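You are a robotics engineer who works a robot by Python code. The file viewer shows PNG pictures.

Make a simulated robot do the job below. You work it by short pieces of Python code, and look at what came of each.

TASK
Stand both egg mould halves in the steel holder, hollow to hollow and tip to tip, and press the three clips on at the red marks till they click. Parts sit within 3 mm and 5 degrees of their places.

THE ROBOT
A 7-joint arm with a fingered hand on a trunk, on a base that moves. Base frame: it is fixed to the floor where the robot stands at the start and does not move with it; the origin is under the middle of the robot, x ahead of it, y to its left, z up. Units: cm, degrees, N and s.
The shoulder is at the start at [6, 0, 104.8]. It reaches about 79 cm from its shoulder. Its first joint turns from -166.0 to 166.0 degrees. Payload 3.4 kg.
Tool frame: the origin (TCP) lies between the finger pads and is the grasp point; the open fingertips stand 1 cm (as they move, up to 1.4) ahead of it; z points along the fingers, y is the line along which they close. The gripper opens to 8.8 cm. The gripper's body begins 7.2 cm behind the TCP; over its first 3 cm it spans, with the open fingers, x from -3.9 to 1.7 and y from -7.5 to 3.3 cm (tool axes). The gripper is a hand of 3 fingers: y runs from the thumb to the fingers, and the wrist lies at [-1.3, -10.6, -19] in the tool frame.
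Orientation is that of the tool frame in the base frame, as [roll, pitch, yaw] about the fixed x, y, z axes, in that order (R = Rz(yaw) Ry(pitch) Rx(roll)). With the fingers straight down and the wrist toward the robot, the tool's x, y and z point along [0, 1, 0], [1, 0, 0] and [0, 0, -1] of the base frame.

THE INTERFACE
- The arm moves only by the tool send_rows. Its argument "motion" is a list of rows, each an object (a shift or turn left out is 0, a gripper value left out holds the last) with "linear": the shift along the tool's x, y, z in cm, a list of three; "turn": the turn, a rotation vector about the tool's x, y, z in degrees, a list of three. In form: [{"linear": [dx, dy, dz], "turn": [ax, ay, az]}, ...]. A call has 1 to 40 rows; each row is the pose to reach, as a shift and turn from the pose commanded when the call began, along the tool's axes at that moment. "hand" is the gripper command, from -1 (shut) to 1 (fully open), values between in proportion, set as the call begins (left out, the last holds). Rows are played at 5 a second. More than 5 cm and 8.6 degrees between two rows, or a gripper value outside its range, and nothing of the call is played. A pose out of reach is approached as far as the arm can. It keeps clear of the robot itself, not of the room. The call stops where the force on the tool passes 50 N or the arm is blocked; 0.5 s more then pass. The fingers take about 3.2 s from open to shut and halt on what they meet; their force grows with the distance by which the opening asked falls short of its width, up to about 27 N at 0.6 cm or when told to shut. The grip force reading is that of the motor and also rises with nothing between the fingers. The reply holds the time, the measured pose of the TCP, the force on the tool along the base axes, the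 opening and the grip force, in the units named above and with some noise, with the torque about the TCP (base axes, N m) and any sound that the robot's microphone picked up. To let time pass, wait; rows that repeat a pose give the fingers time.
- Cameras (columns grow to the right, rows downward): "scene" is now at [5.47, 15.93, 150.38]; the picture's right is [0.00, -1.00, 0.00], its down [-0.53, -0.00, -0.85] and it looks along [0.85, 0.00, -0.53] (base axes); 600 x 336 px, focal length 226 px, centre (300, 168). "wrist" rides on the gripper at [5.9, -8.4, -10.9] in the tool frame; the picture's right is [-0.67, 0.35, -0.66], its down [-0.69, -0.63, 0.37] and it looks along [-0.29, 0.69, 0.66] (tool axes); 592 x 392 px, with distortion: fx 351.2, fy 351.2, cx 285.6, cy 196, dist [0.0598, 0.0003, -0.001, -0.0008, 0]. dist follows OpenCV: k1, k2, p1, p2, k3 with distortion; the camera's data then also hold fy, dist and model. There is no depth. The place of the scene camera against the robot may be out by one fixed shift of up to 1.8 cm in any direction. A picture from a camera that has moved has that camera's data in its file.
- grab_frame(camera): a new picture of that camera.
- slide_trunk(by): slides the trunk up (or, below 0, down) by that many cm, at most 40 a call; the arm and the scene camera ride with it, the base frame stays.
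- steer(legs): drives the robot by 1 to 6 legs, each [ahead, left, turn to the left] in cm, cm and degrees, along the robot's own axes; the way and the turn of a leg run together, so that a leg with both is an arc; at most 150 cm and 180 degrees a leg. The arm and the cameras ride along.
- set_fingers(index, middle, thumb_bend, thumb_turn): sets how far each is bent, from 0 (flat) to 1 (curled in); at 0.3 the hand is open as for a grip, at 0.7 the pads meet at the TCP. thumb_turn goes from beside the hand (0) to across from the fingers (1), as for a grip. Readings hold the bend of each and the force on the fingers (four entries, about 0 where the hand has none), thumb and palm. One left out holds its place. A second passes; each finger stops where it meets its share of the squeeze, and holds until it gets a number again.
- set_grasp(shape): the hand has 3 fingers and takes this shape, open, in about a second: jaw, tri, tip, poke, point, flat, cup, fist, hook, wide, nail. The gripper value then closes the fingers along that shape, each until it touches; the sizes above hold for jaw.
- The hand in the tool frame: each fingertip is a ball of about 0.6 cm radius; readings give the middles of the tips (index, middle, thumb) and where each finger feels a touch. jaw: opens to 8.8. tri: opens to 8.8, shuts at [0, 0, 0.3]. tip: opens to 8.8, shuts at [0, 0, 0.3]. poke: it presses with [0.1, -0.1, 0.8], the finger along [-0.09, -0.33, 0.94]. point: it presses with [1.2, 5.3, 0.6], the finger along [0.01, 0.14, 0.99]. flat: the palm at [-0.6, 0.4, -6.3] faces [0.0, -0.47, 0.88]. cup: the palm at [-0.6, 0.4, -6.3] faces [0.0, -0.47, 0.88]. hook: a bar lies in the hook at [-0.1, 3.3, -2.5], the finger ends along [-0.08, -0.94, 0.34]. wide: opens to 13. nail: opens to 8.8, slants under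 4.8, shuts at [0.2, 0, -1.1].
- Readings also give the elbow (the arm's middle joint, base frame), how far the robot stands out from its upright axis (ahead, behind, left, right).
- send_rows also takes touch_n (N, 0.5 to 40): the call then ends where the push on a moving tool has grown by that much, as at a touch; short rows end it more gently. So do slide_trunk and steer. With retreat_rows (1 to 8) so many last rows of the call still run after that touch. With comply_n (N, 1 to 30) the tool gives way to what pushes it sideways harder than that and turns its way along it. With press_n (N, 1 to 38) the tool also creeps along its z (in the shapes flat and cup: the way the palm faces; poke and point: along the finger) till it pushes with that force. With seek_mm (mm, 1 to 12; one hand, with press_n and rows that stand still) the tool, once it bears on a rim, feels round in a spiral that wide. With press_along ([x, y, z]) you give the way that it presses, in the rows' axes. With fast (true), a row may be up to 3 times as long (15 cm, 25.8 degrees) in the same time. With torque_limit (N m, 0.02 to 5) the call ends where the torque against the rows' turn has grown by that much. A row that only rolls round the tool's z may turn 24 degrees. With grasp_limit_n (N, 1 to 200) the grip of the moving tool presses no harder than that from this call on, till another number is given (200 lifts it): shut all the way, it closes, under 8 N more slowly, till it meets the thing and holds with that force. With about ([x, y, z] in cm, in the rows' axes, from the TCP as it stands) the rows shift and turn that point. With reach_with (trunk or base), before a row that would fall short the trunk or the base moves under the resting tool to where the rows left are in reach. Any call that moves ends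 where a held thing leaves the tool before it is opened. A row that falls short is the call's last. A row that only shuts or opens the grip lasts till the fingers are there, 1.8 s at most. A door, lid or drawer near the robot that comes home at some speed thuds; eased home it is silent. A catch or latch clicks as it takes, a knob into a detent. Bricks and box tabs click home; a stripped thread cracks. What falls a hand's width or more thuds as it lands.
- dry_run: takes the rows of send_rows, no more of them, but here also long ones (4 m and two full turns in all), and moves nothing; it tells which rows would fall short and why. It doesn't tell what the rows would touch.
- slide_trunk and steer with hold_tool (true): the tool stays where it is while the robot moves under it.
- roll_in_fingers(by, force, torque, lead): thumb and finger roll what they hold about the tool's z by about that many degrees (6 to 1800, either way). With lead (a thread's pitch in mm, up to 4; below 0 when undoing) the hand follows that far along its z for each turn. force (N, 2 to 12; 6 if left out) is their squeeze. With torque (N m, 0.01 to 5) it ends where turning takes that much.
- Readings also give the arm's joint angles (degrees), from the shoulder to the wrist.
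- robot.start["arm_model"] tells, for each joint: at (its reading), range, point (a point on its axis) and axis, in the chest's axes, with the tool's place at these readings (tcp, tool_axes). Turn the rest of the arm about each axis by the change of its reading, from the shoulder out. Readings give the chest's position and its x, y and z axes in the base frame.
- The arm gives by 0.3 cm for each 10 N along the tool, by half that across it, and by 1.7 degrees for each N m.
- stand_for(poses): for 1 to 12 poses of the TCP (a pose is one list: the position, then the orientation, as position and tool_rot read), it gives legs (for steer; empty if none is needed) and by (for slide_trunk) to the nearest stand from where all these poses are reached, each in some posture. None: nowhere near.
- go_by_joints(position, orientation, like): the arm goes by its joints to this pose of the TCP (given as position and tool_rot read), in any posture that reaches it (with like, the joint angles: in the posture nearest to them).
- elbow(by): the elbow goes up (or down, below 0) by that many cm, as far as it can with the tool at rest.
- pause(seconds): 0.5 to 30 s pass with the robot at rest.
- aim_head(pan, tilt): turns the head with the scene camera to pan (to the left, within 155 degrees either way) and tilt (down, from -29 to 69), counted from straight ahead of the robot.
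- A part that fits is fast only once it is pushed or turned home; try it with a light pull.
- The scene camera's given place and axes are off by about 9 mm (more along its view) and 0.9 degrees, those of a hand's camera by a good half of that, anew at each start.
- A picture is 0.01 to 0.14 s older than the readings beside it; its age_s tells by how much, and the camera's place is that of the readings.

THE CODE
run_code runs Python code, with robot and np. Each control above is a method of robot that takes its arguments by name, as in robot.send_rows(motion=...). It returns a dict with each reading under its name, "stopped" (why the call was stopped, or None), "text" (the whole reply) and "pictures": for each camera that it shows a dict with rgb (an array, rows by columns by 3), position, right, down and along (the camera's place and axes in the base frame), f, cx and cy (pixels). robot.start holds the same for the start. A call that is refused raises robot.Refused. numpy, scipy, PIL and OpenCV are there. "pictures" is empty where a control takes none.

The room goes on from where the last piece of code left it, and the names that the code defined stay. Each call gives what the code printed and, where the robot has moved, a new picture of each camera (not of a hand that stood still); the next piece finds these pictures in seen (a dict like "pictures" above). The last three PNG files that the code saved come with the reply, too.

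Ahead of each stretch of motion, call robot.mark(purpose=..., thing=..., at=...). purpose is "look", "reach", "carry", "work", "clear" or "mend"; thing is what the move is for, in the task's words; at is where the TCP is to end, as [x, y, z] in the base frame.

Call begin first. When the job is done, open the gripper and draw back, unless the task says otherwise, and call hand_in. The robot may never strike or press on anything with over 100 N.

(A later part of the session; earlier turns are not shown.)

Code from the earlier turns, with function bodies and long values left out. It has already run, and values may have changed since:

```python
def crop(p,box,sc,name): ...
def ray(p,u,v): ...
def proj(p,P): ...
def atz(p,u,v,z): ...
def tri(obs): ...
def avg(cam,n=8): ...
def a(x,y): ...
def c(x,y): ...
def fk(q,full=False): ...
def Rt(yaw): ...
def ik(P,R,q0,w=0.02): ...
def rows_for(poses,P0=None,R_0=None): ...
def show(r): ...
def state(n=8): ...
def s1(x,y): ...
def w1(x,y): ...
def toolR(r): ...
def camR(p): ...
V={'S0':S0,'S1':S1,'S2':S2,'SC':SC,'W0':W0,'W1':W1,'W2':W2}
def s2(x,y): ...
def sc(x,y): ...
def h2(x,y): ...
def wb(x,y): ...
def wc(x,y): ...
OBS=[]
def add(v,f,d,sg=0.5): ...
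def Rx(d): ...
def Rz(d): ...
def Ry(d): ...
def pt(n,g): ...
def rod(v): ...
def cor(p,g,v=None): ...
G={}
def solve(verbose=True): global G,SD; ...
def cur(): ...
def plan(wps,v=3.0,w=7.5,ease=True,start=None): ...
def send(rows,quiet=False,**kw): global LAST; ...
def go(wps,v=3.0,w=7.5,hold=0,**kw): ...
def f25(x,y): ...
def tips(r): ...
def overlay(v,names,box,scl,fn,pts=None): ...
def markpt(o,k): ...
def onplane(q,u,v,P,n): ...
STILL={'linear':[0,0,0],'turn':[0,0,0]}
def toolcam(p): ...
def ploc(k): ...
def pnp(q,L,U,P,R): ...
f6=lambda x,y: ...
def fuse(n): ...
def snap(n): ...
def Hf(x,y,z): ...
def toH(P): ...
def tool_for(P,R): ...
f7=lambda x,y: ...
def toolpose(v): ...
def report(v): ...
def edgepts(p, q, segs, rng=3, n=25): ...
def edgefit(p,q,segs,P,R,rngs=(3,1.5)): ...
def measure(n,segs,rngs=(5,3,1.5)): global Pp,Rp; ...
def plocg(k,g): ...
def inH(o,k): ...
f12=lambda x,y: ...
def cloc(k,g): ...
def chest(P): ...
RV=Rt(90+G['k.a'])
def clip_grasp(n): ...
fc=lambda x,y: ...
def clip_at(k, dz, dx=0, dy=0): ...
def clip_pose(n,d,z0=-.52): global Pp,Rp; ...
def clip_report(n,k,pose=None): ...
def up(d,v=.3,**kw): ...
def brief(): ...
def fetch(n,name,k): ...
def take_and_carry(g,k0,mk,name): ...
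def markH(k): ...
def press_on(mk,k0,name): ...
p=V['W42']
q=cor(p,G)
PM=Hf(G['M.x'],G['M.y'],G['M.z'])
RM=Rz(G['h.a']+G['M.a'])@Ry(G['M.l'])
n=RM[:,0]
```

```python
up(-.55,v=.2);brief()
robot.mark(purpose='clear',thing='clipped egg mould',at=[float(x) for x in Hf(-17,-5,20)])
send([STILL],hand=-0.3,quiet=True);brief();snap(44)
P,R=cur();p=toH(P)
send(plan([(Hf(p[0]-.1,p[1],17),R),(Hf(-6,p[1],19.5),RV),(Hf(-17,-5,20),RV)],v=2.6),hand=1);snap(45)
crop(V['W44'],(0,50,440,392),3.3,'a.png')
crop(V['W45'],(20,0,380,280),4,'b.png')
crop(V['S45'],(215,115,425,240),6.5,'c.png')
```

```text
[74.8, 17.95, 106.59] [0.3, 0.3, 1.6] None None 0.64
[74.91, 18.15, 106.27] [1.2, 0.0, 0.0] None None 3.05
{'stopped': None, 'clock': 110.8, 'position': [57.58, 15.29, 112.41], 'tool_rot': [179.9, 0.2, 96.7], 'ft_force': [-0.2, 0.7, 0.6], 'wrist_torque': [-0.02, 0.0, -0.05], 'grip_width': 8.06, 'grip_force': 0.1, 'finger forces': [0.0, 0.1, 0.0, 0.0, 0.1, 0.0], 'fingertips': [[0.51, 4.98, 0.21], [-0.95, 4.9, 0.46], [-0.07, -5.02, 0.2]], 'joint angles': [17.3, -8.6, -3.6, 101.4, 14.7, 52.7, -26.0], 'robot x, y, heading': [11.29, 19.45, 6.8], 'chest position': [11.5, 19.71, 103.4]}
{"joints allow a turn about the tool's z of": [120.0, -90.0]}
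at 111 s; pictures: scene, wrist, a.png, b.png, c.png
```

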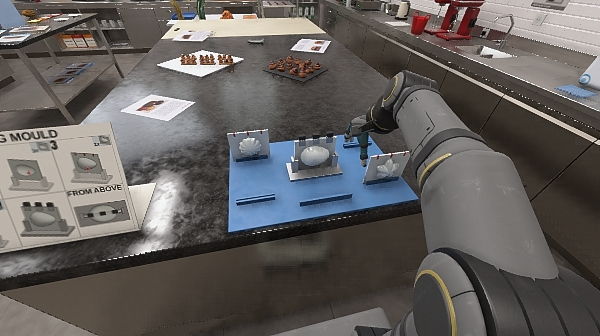

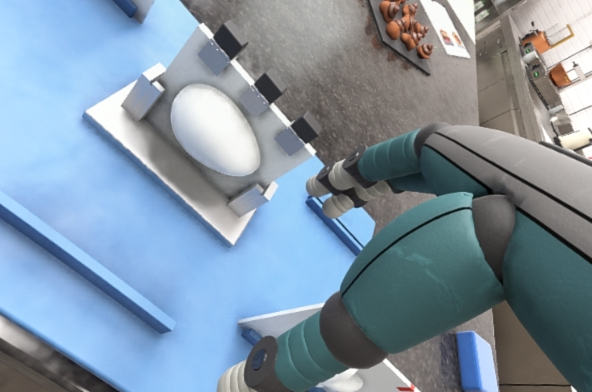

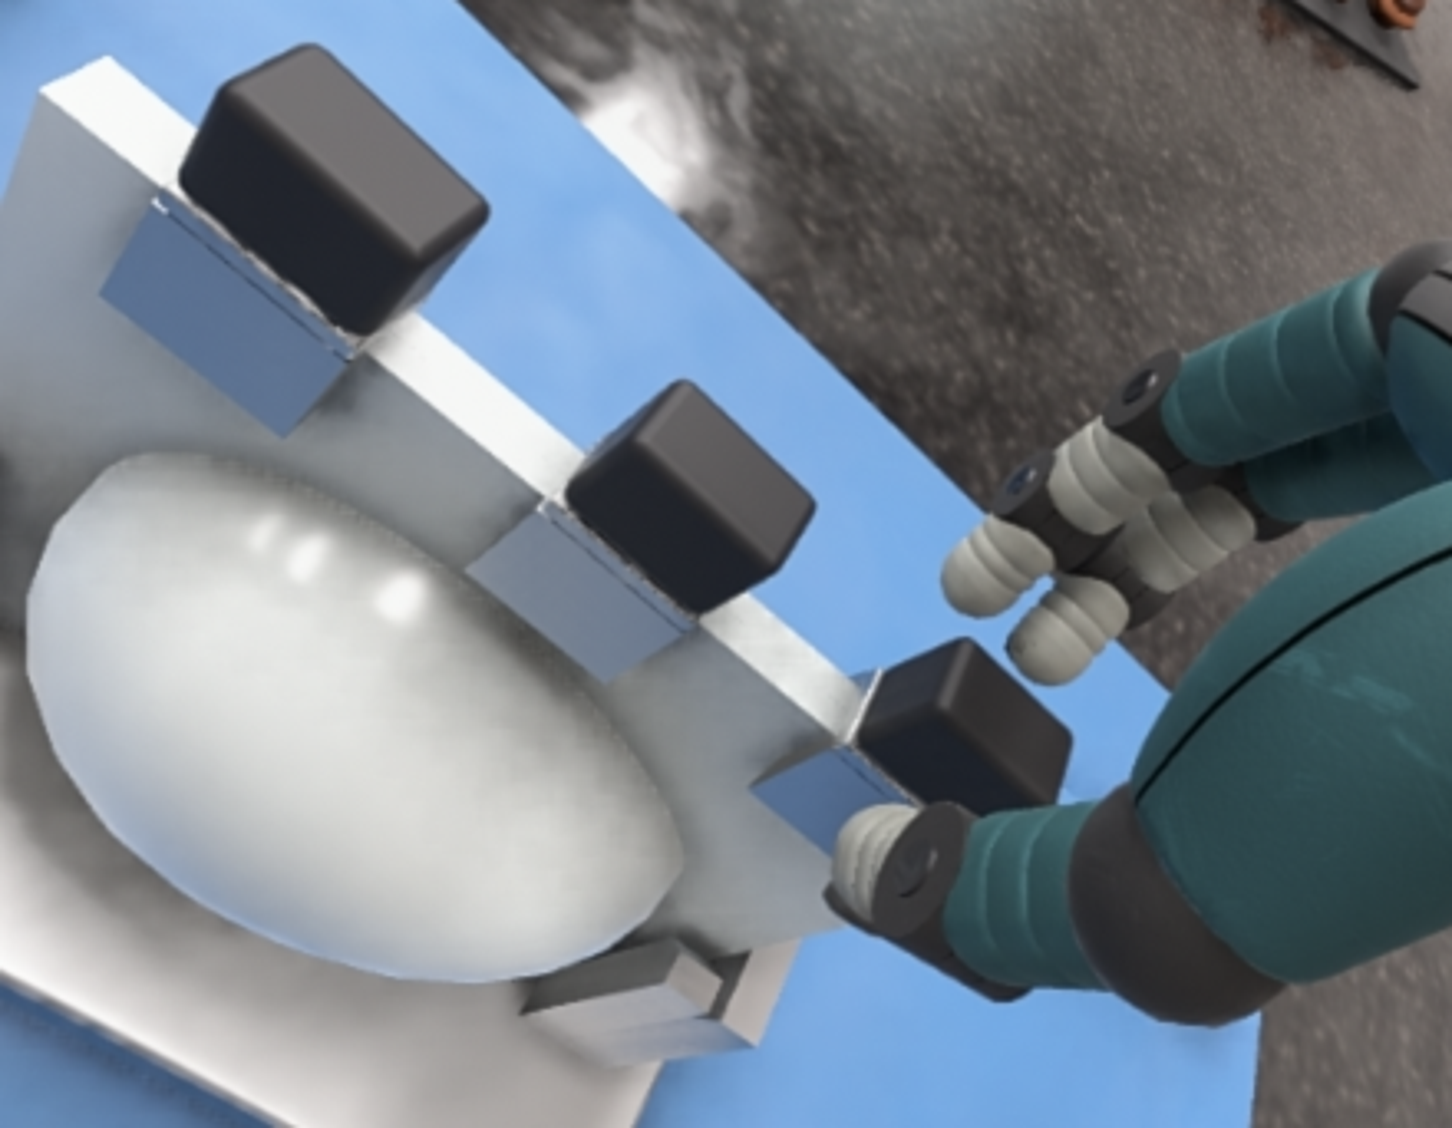

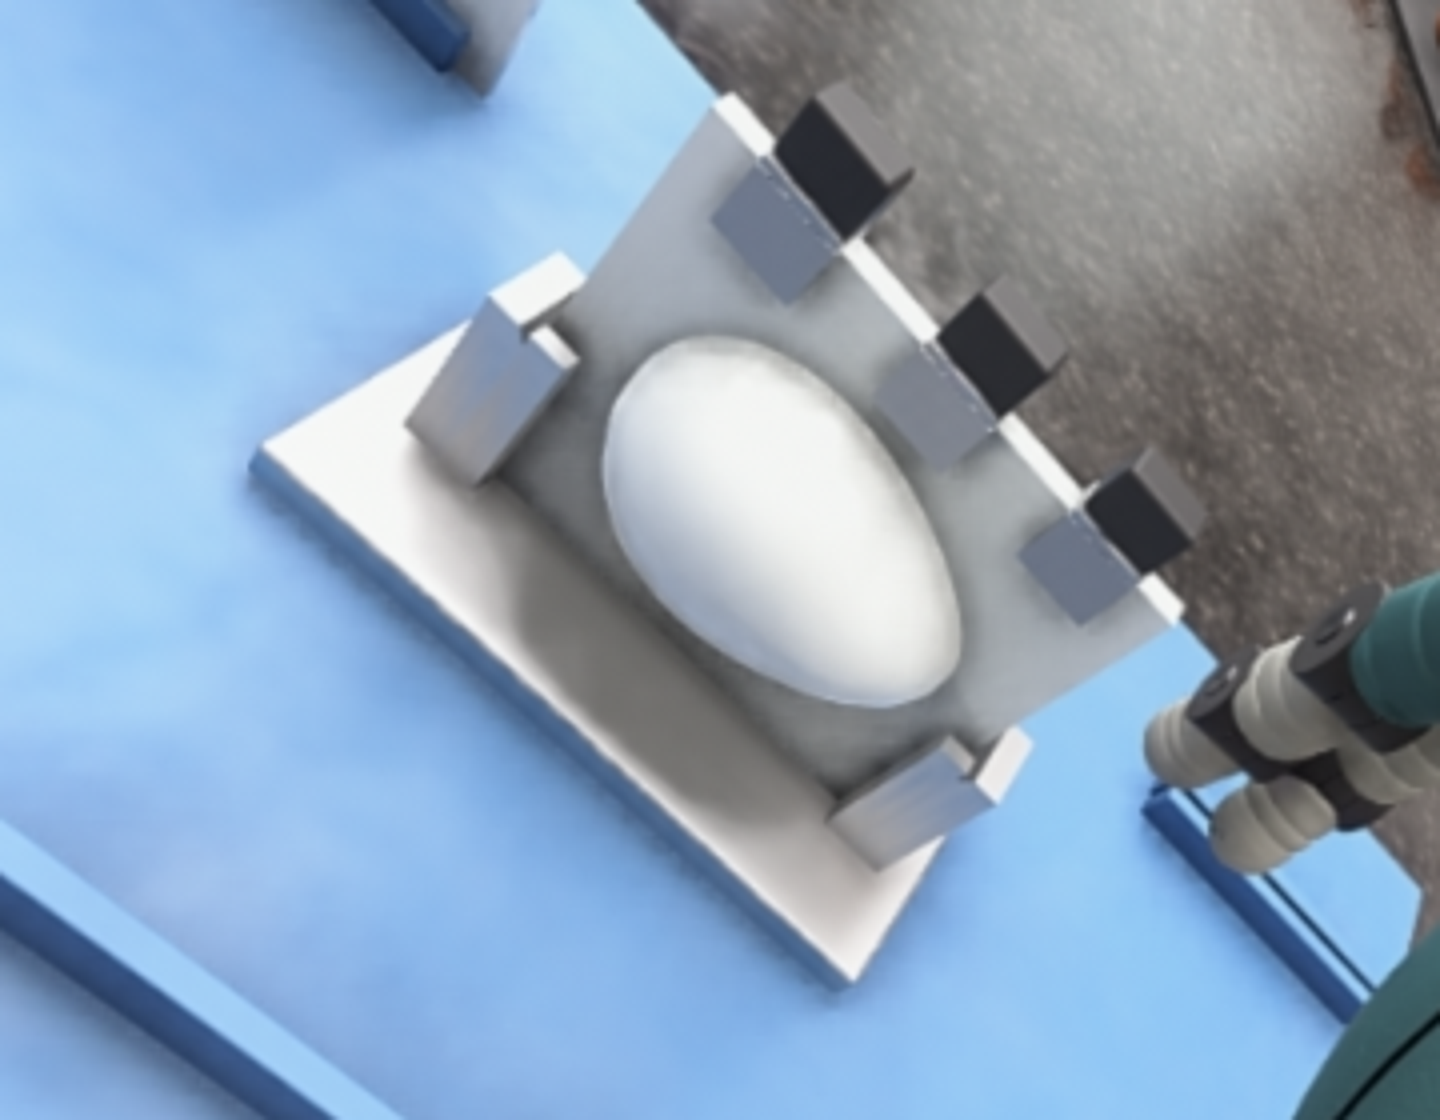

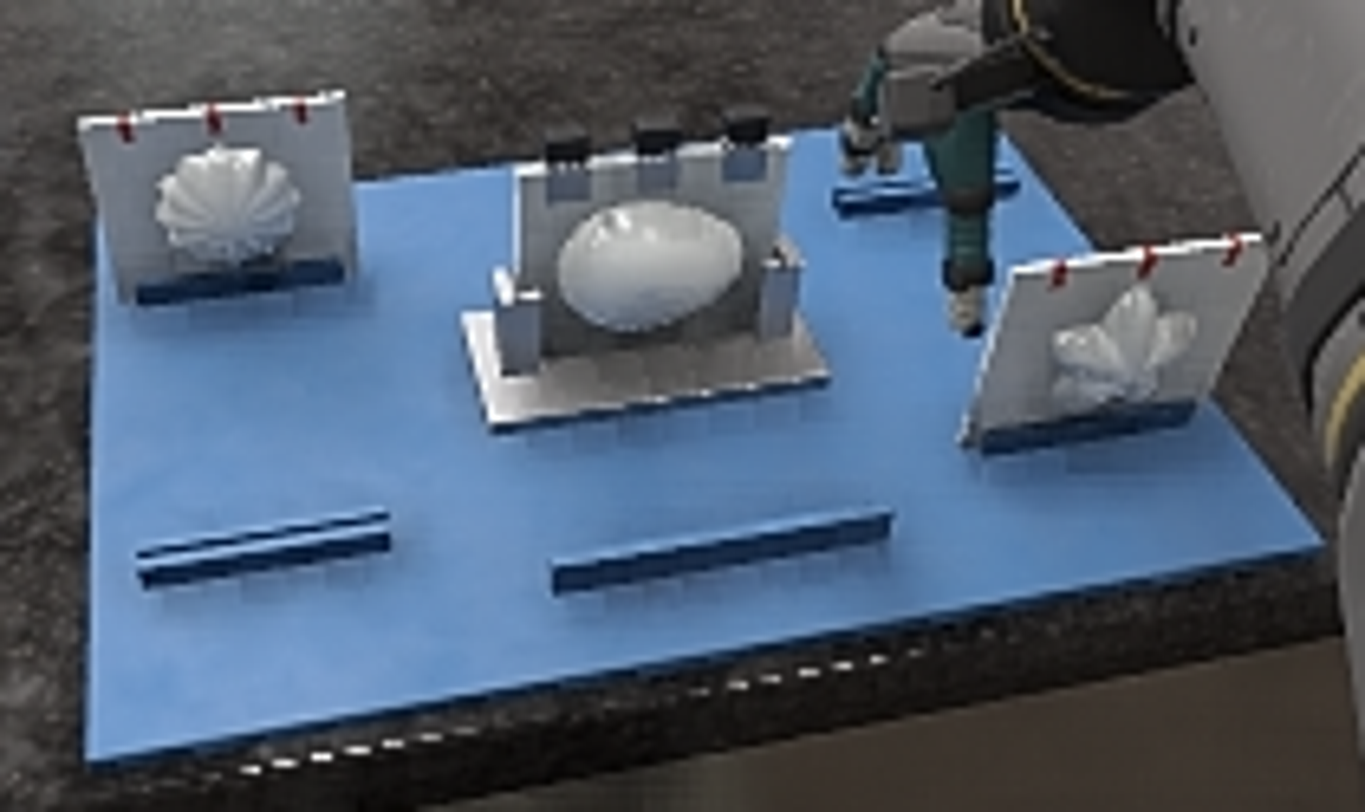

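```python
f45=lambda x,y:(20+x/4,y/4)
add('W45',f45,{'h.FL':(259,447),'h.FR':(853,983),'h.LoFt':(489,294),'h.LoBt':(560,250),'h.LoFb':(403,424),'h.RoFt':(997,805),'h.RoBt':(1033,741),'h.RoFb':(878,872),'h.RiFb':(828,820),'sh.BR':(484,100)},.5)
solve(False)
q=cor(V['W45'],G,'W45');n=Rz(G['h.a'])[:,0]
print('corners',[toH(onplane(q,*f45(*u),Hf(-.4,0,0),n)) for u in[(713,105),(1174,627)]],'H',G['H'],'W/2',G['W']/2,'mk',G['mk'])
for nm,uv in[('L',[(709,220),(788,306)]),('C',[(872,398),(941,476)]),('R',[(1018,557),(1079,627)])]:
    X=np.array([toH(onplane(q,*f45(*u),Hf(-G['k.e'],0,0),n)) for u in uv]);print(nm,X.mean(0))
```

```text
rms 0.88 bad [('S0', 'eL.BL', [0.3, 1.3]), ('S0', 'eL.BR', [0.4, 1.2]), ('SC', 'h.FL', [0.3, -1.1]), ('W0', 'eR.BL', [-1.3, 0.0]), ('W1', 'sh.BR', [0.2, 1.1]), ('W2', 'h.FR', [1.3, -0.0]), ('W3', 'eL.TRf', [-0.3, -1.1]), ('W3', 'c1.rBL', [1.1, -0.0]), ('W4', 'eL.BLb', [1.3, 0.0]), ('W4', 'tip0', [-1.5, -0.4]), ('W4', 'tip1', [1.1, 0.8]), ('W7', 'h.RiBsb', [-1.5, 0.1]), ('W15', 'h.LoFb', [-0.3, 1.1]), ('W20', 'h.FR', [1.3, -0.1]), ('W20', 'h.RiFb', [-0.8, 1.4]), ('W20', 'c1.lFR', [1.2, -0.1]), ('W21', 'h.FL', [0.6, -1.3]), ('W21', 'h.FR', [1.0, -0.7]), ('W25', 'B.TRb', [-0.1, 1.1]), ('W25', 'h.LiFb', [-1.3, -0.4]), ('W37', 'h.FL', [0.4, 1.0]), ('W37', 'h.LiFb', [-1.4, -0.2]), ('W45', 'h.FL', [0.8, -0.8]), ('W45', 'h.FR', [1.2, -0.5]), ('W45', 'h.RiFb', [-1.2, 0.6])]
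corners [array([-0.4 ,  6.98, 12.57]), array([-0.4 , -6.93, 12.54])] H 12.479808780333114 W/2 6.963928101625148 mk 4.579576549878274
L [-0.84  4.64 10.96]
C [-0.84  0.03 10.94]
R [-0.84 -4.53 10.93]
at 111 s; pictures: none, as the robot has not moved
```

Request:
hand_in()

```text
Handed in.
```

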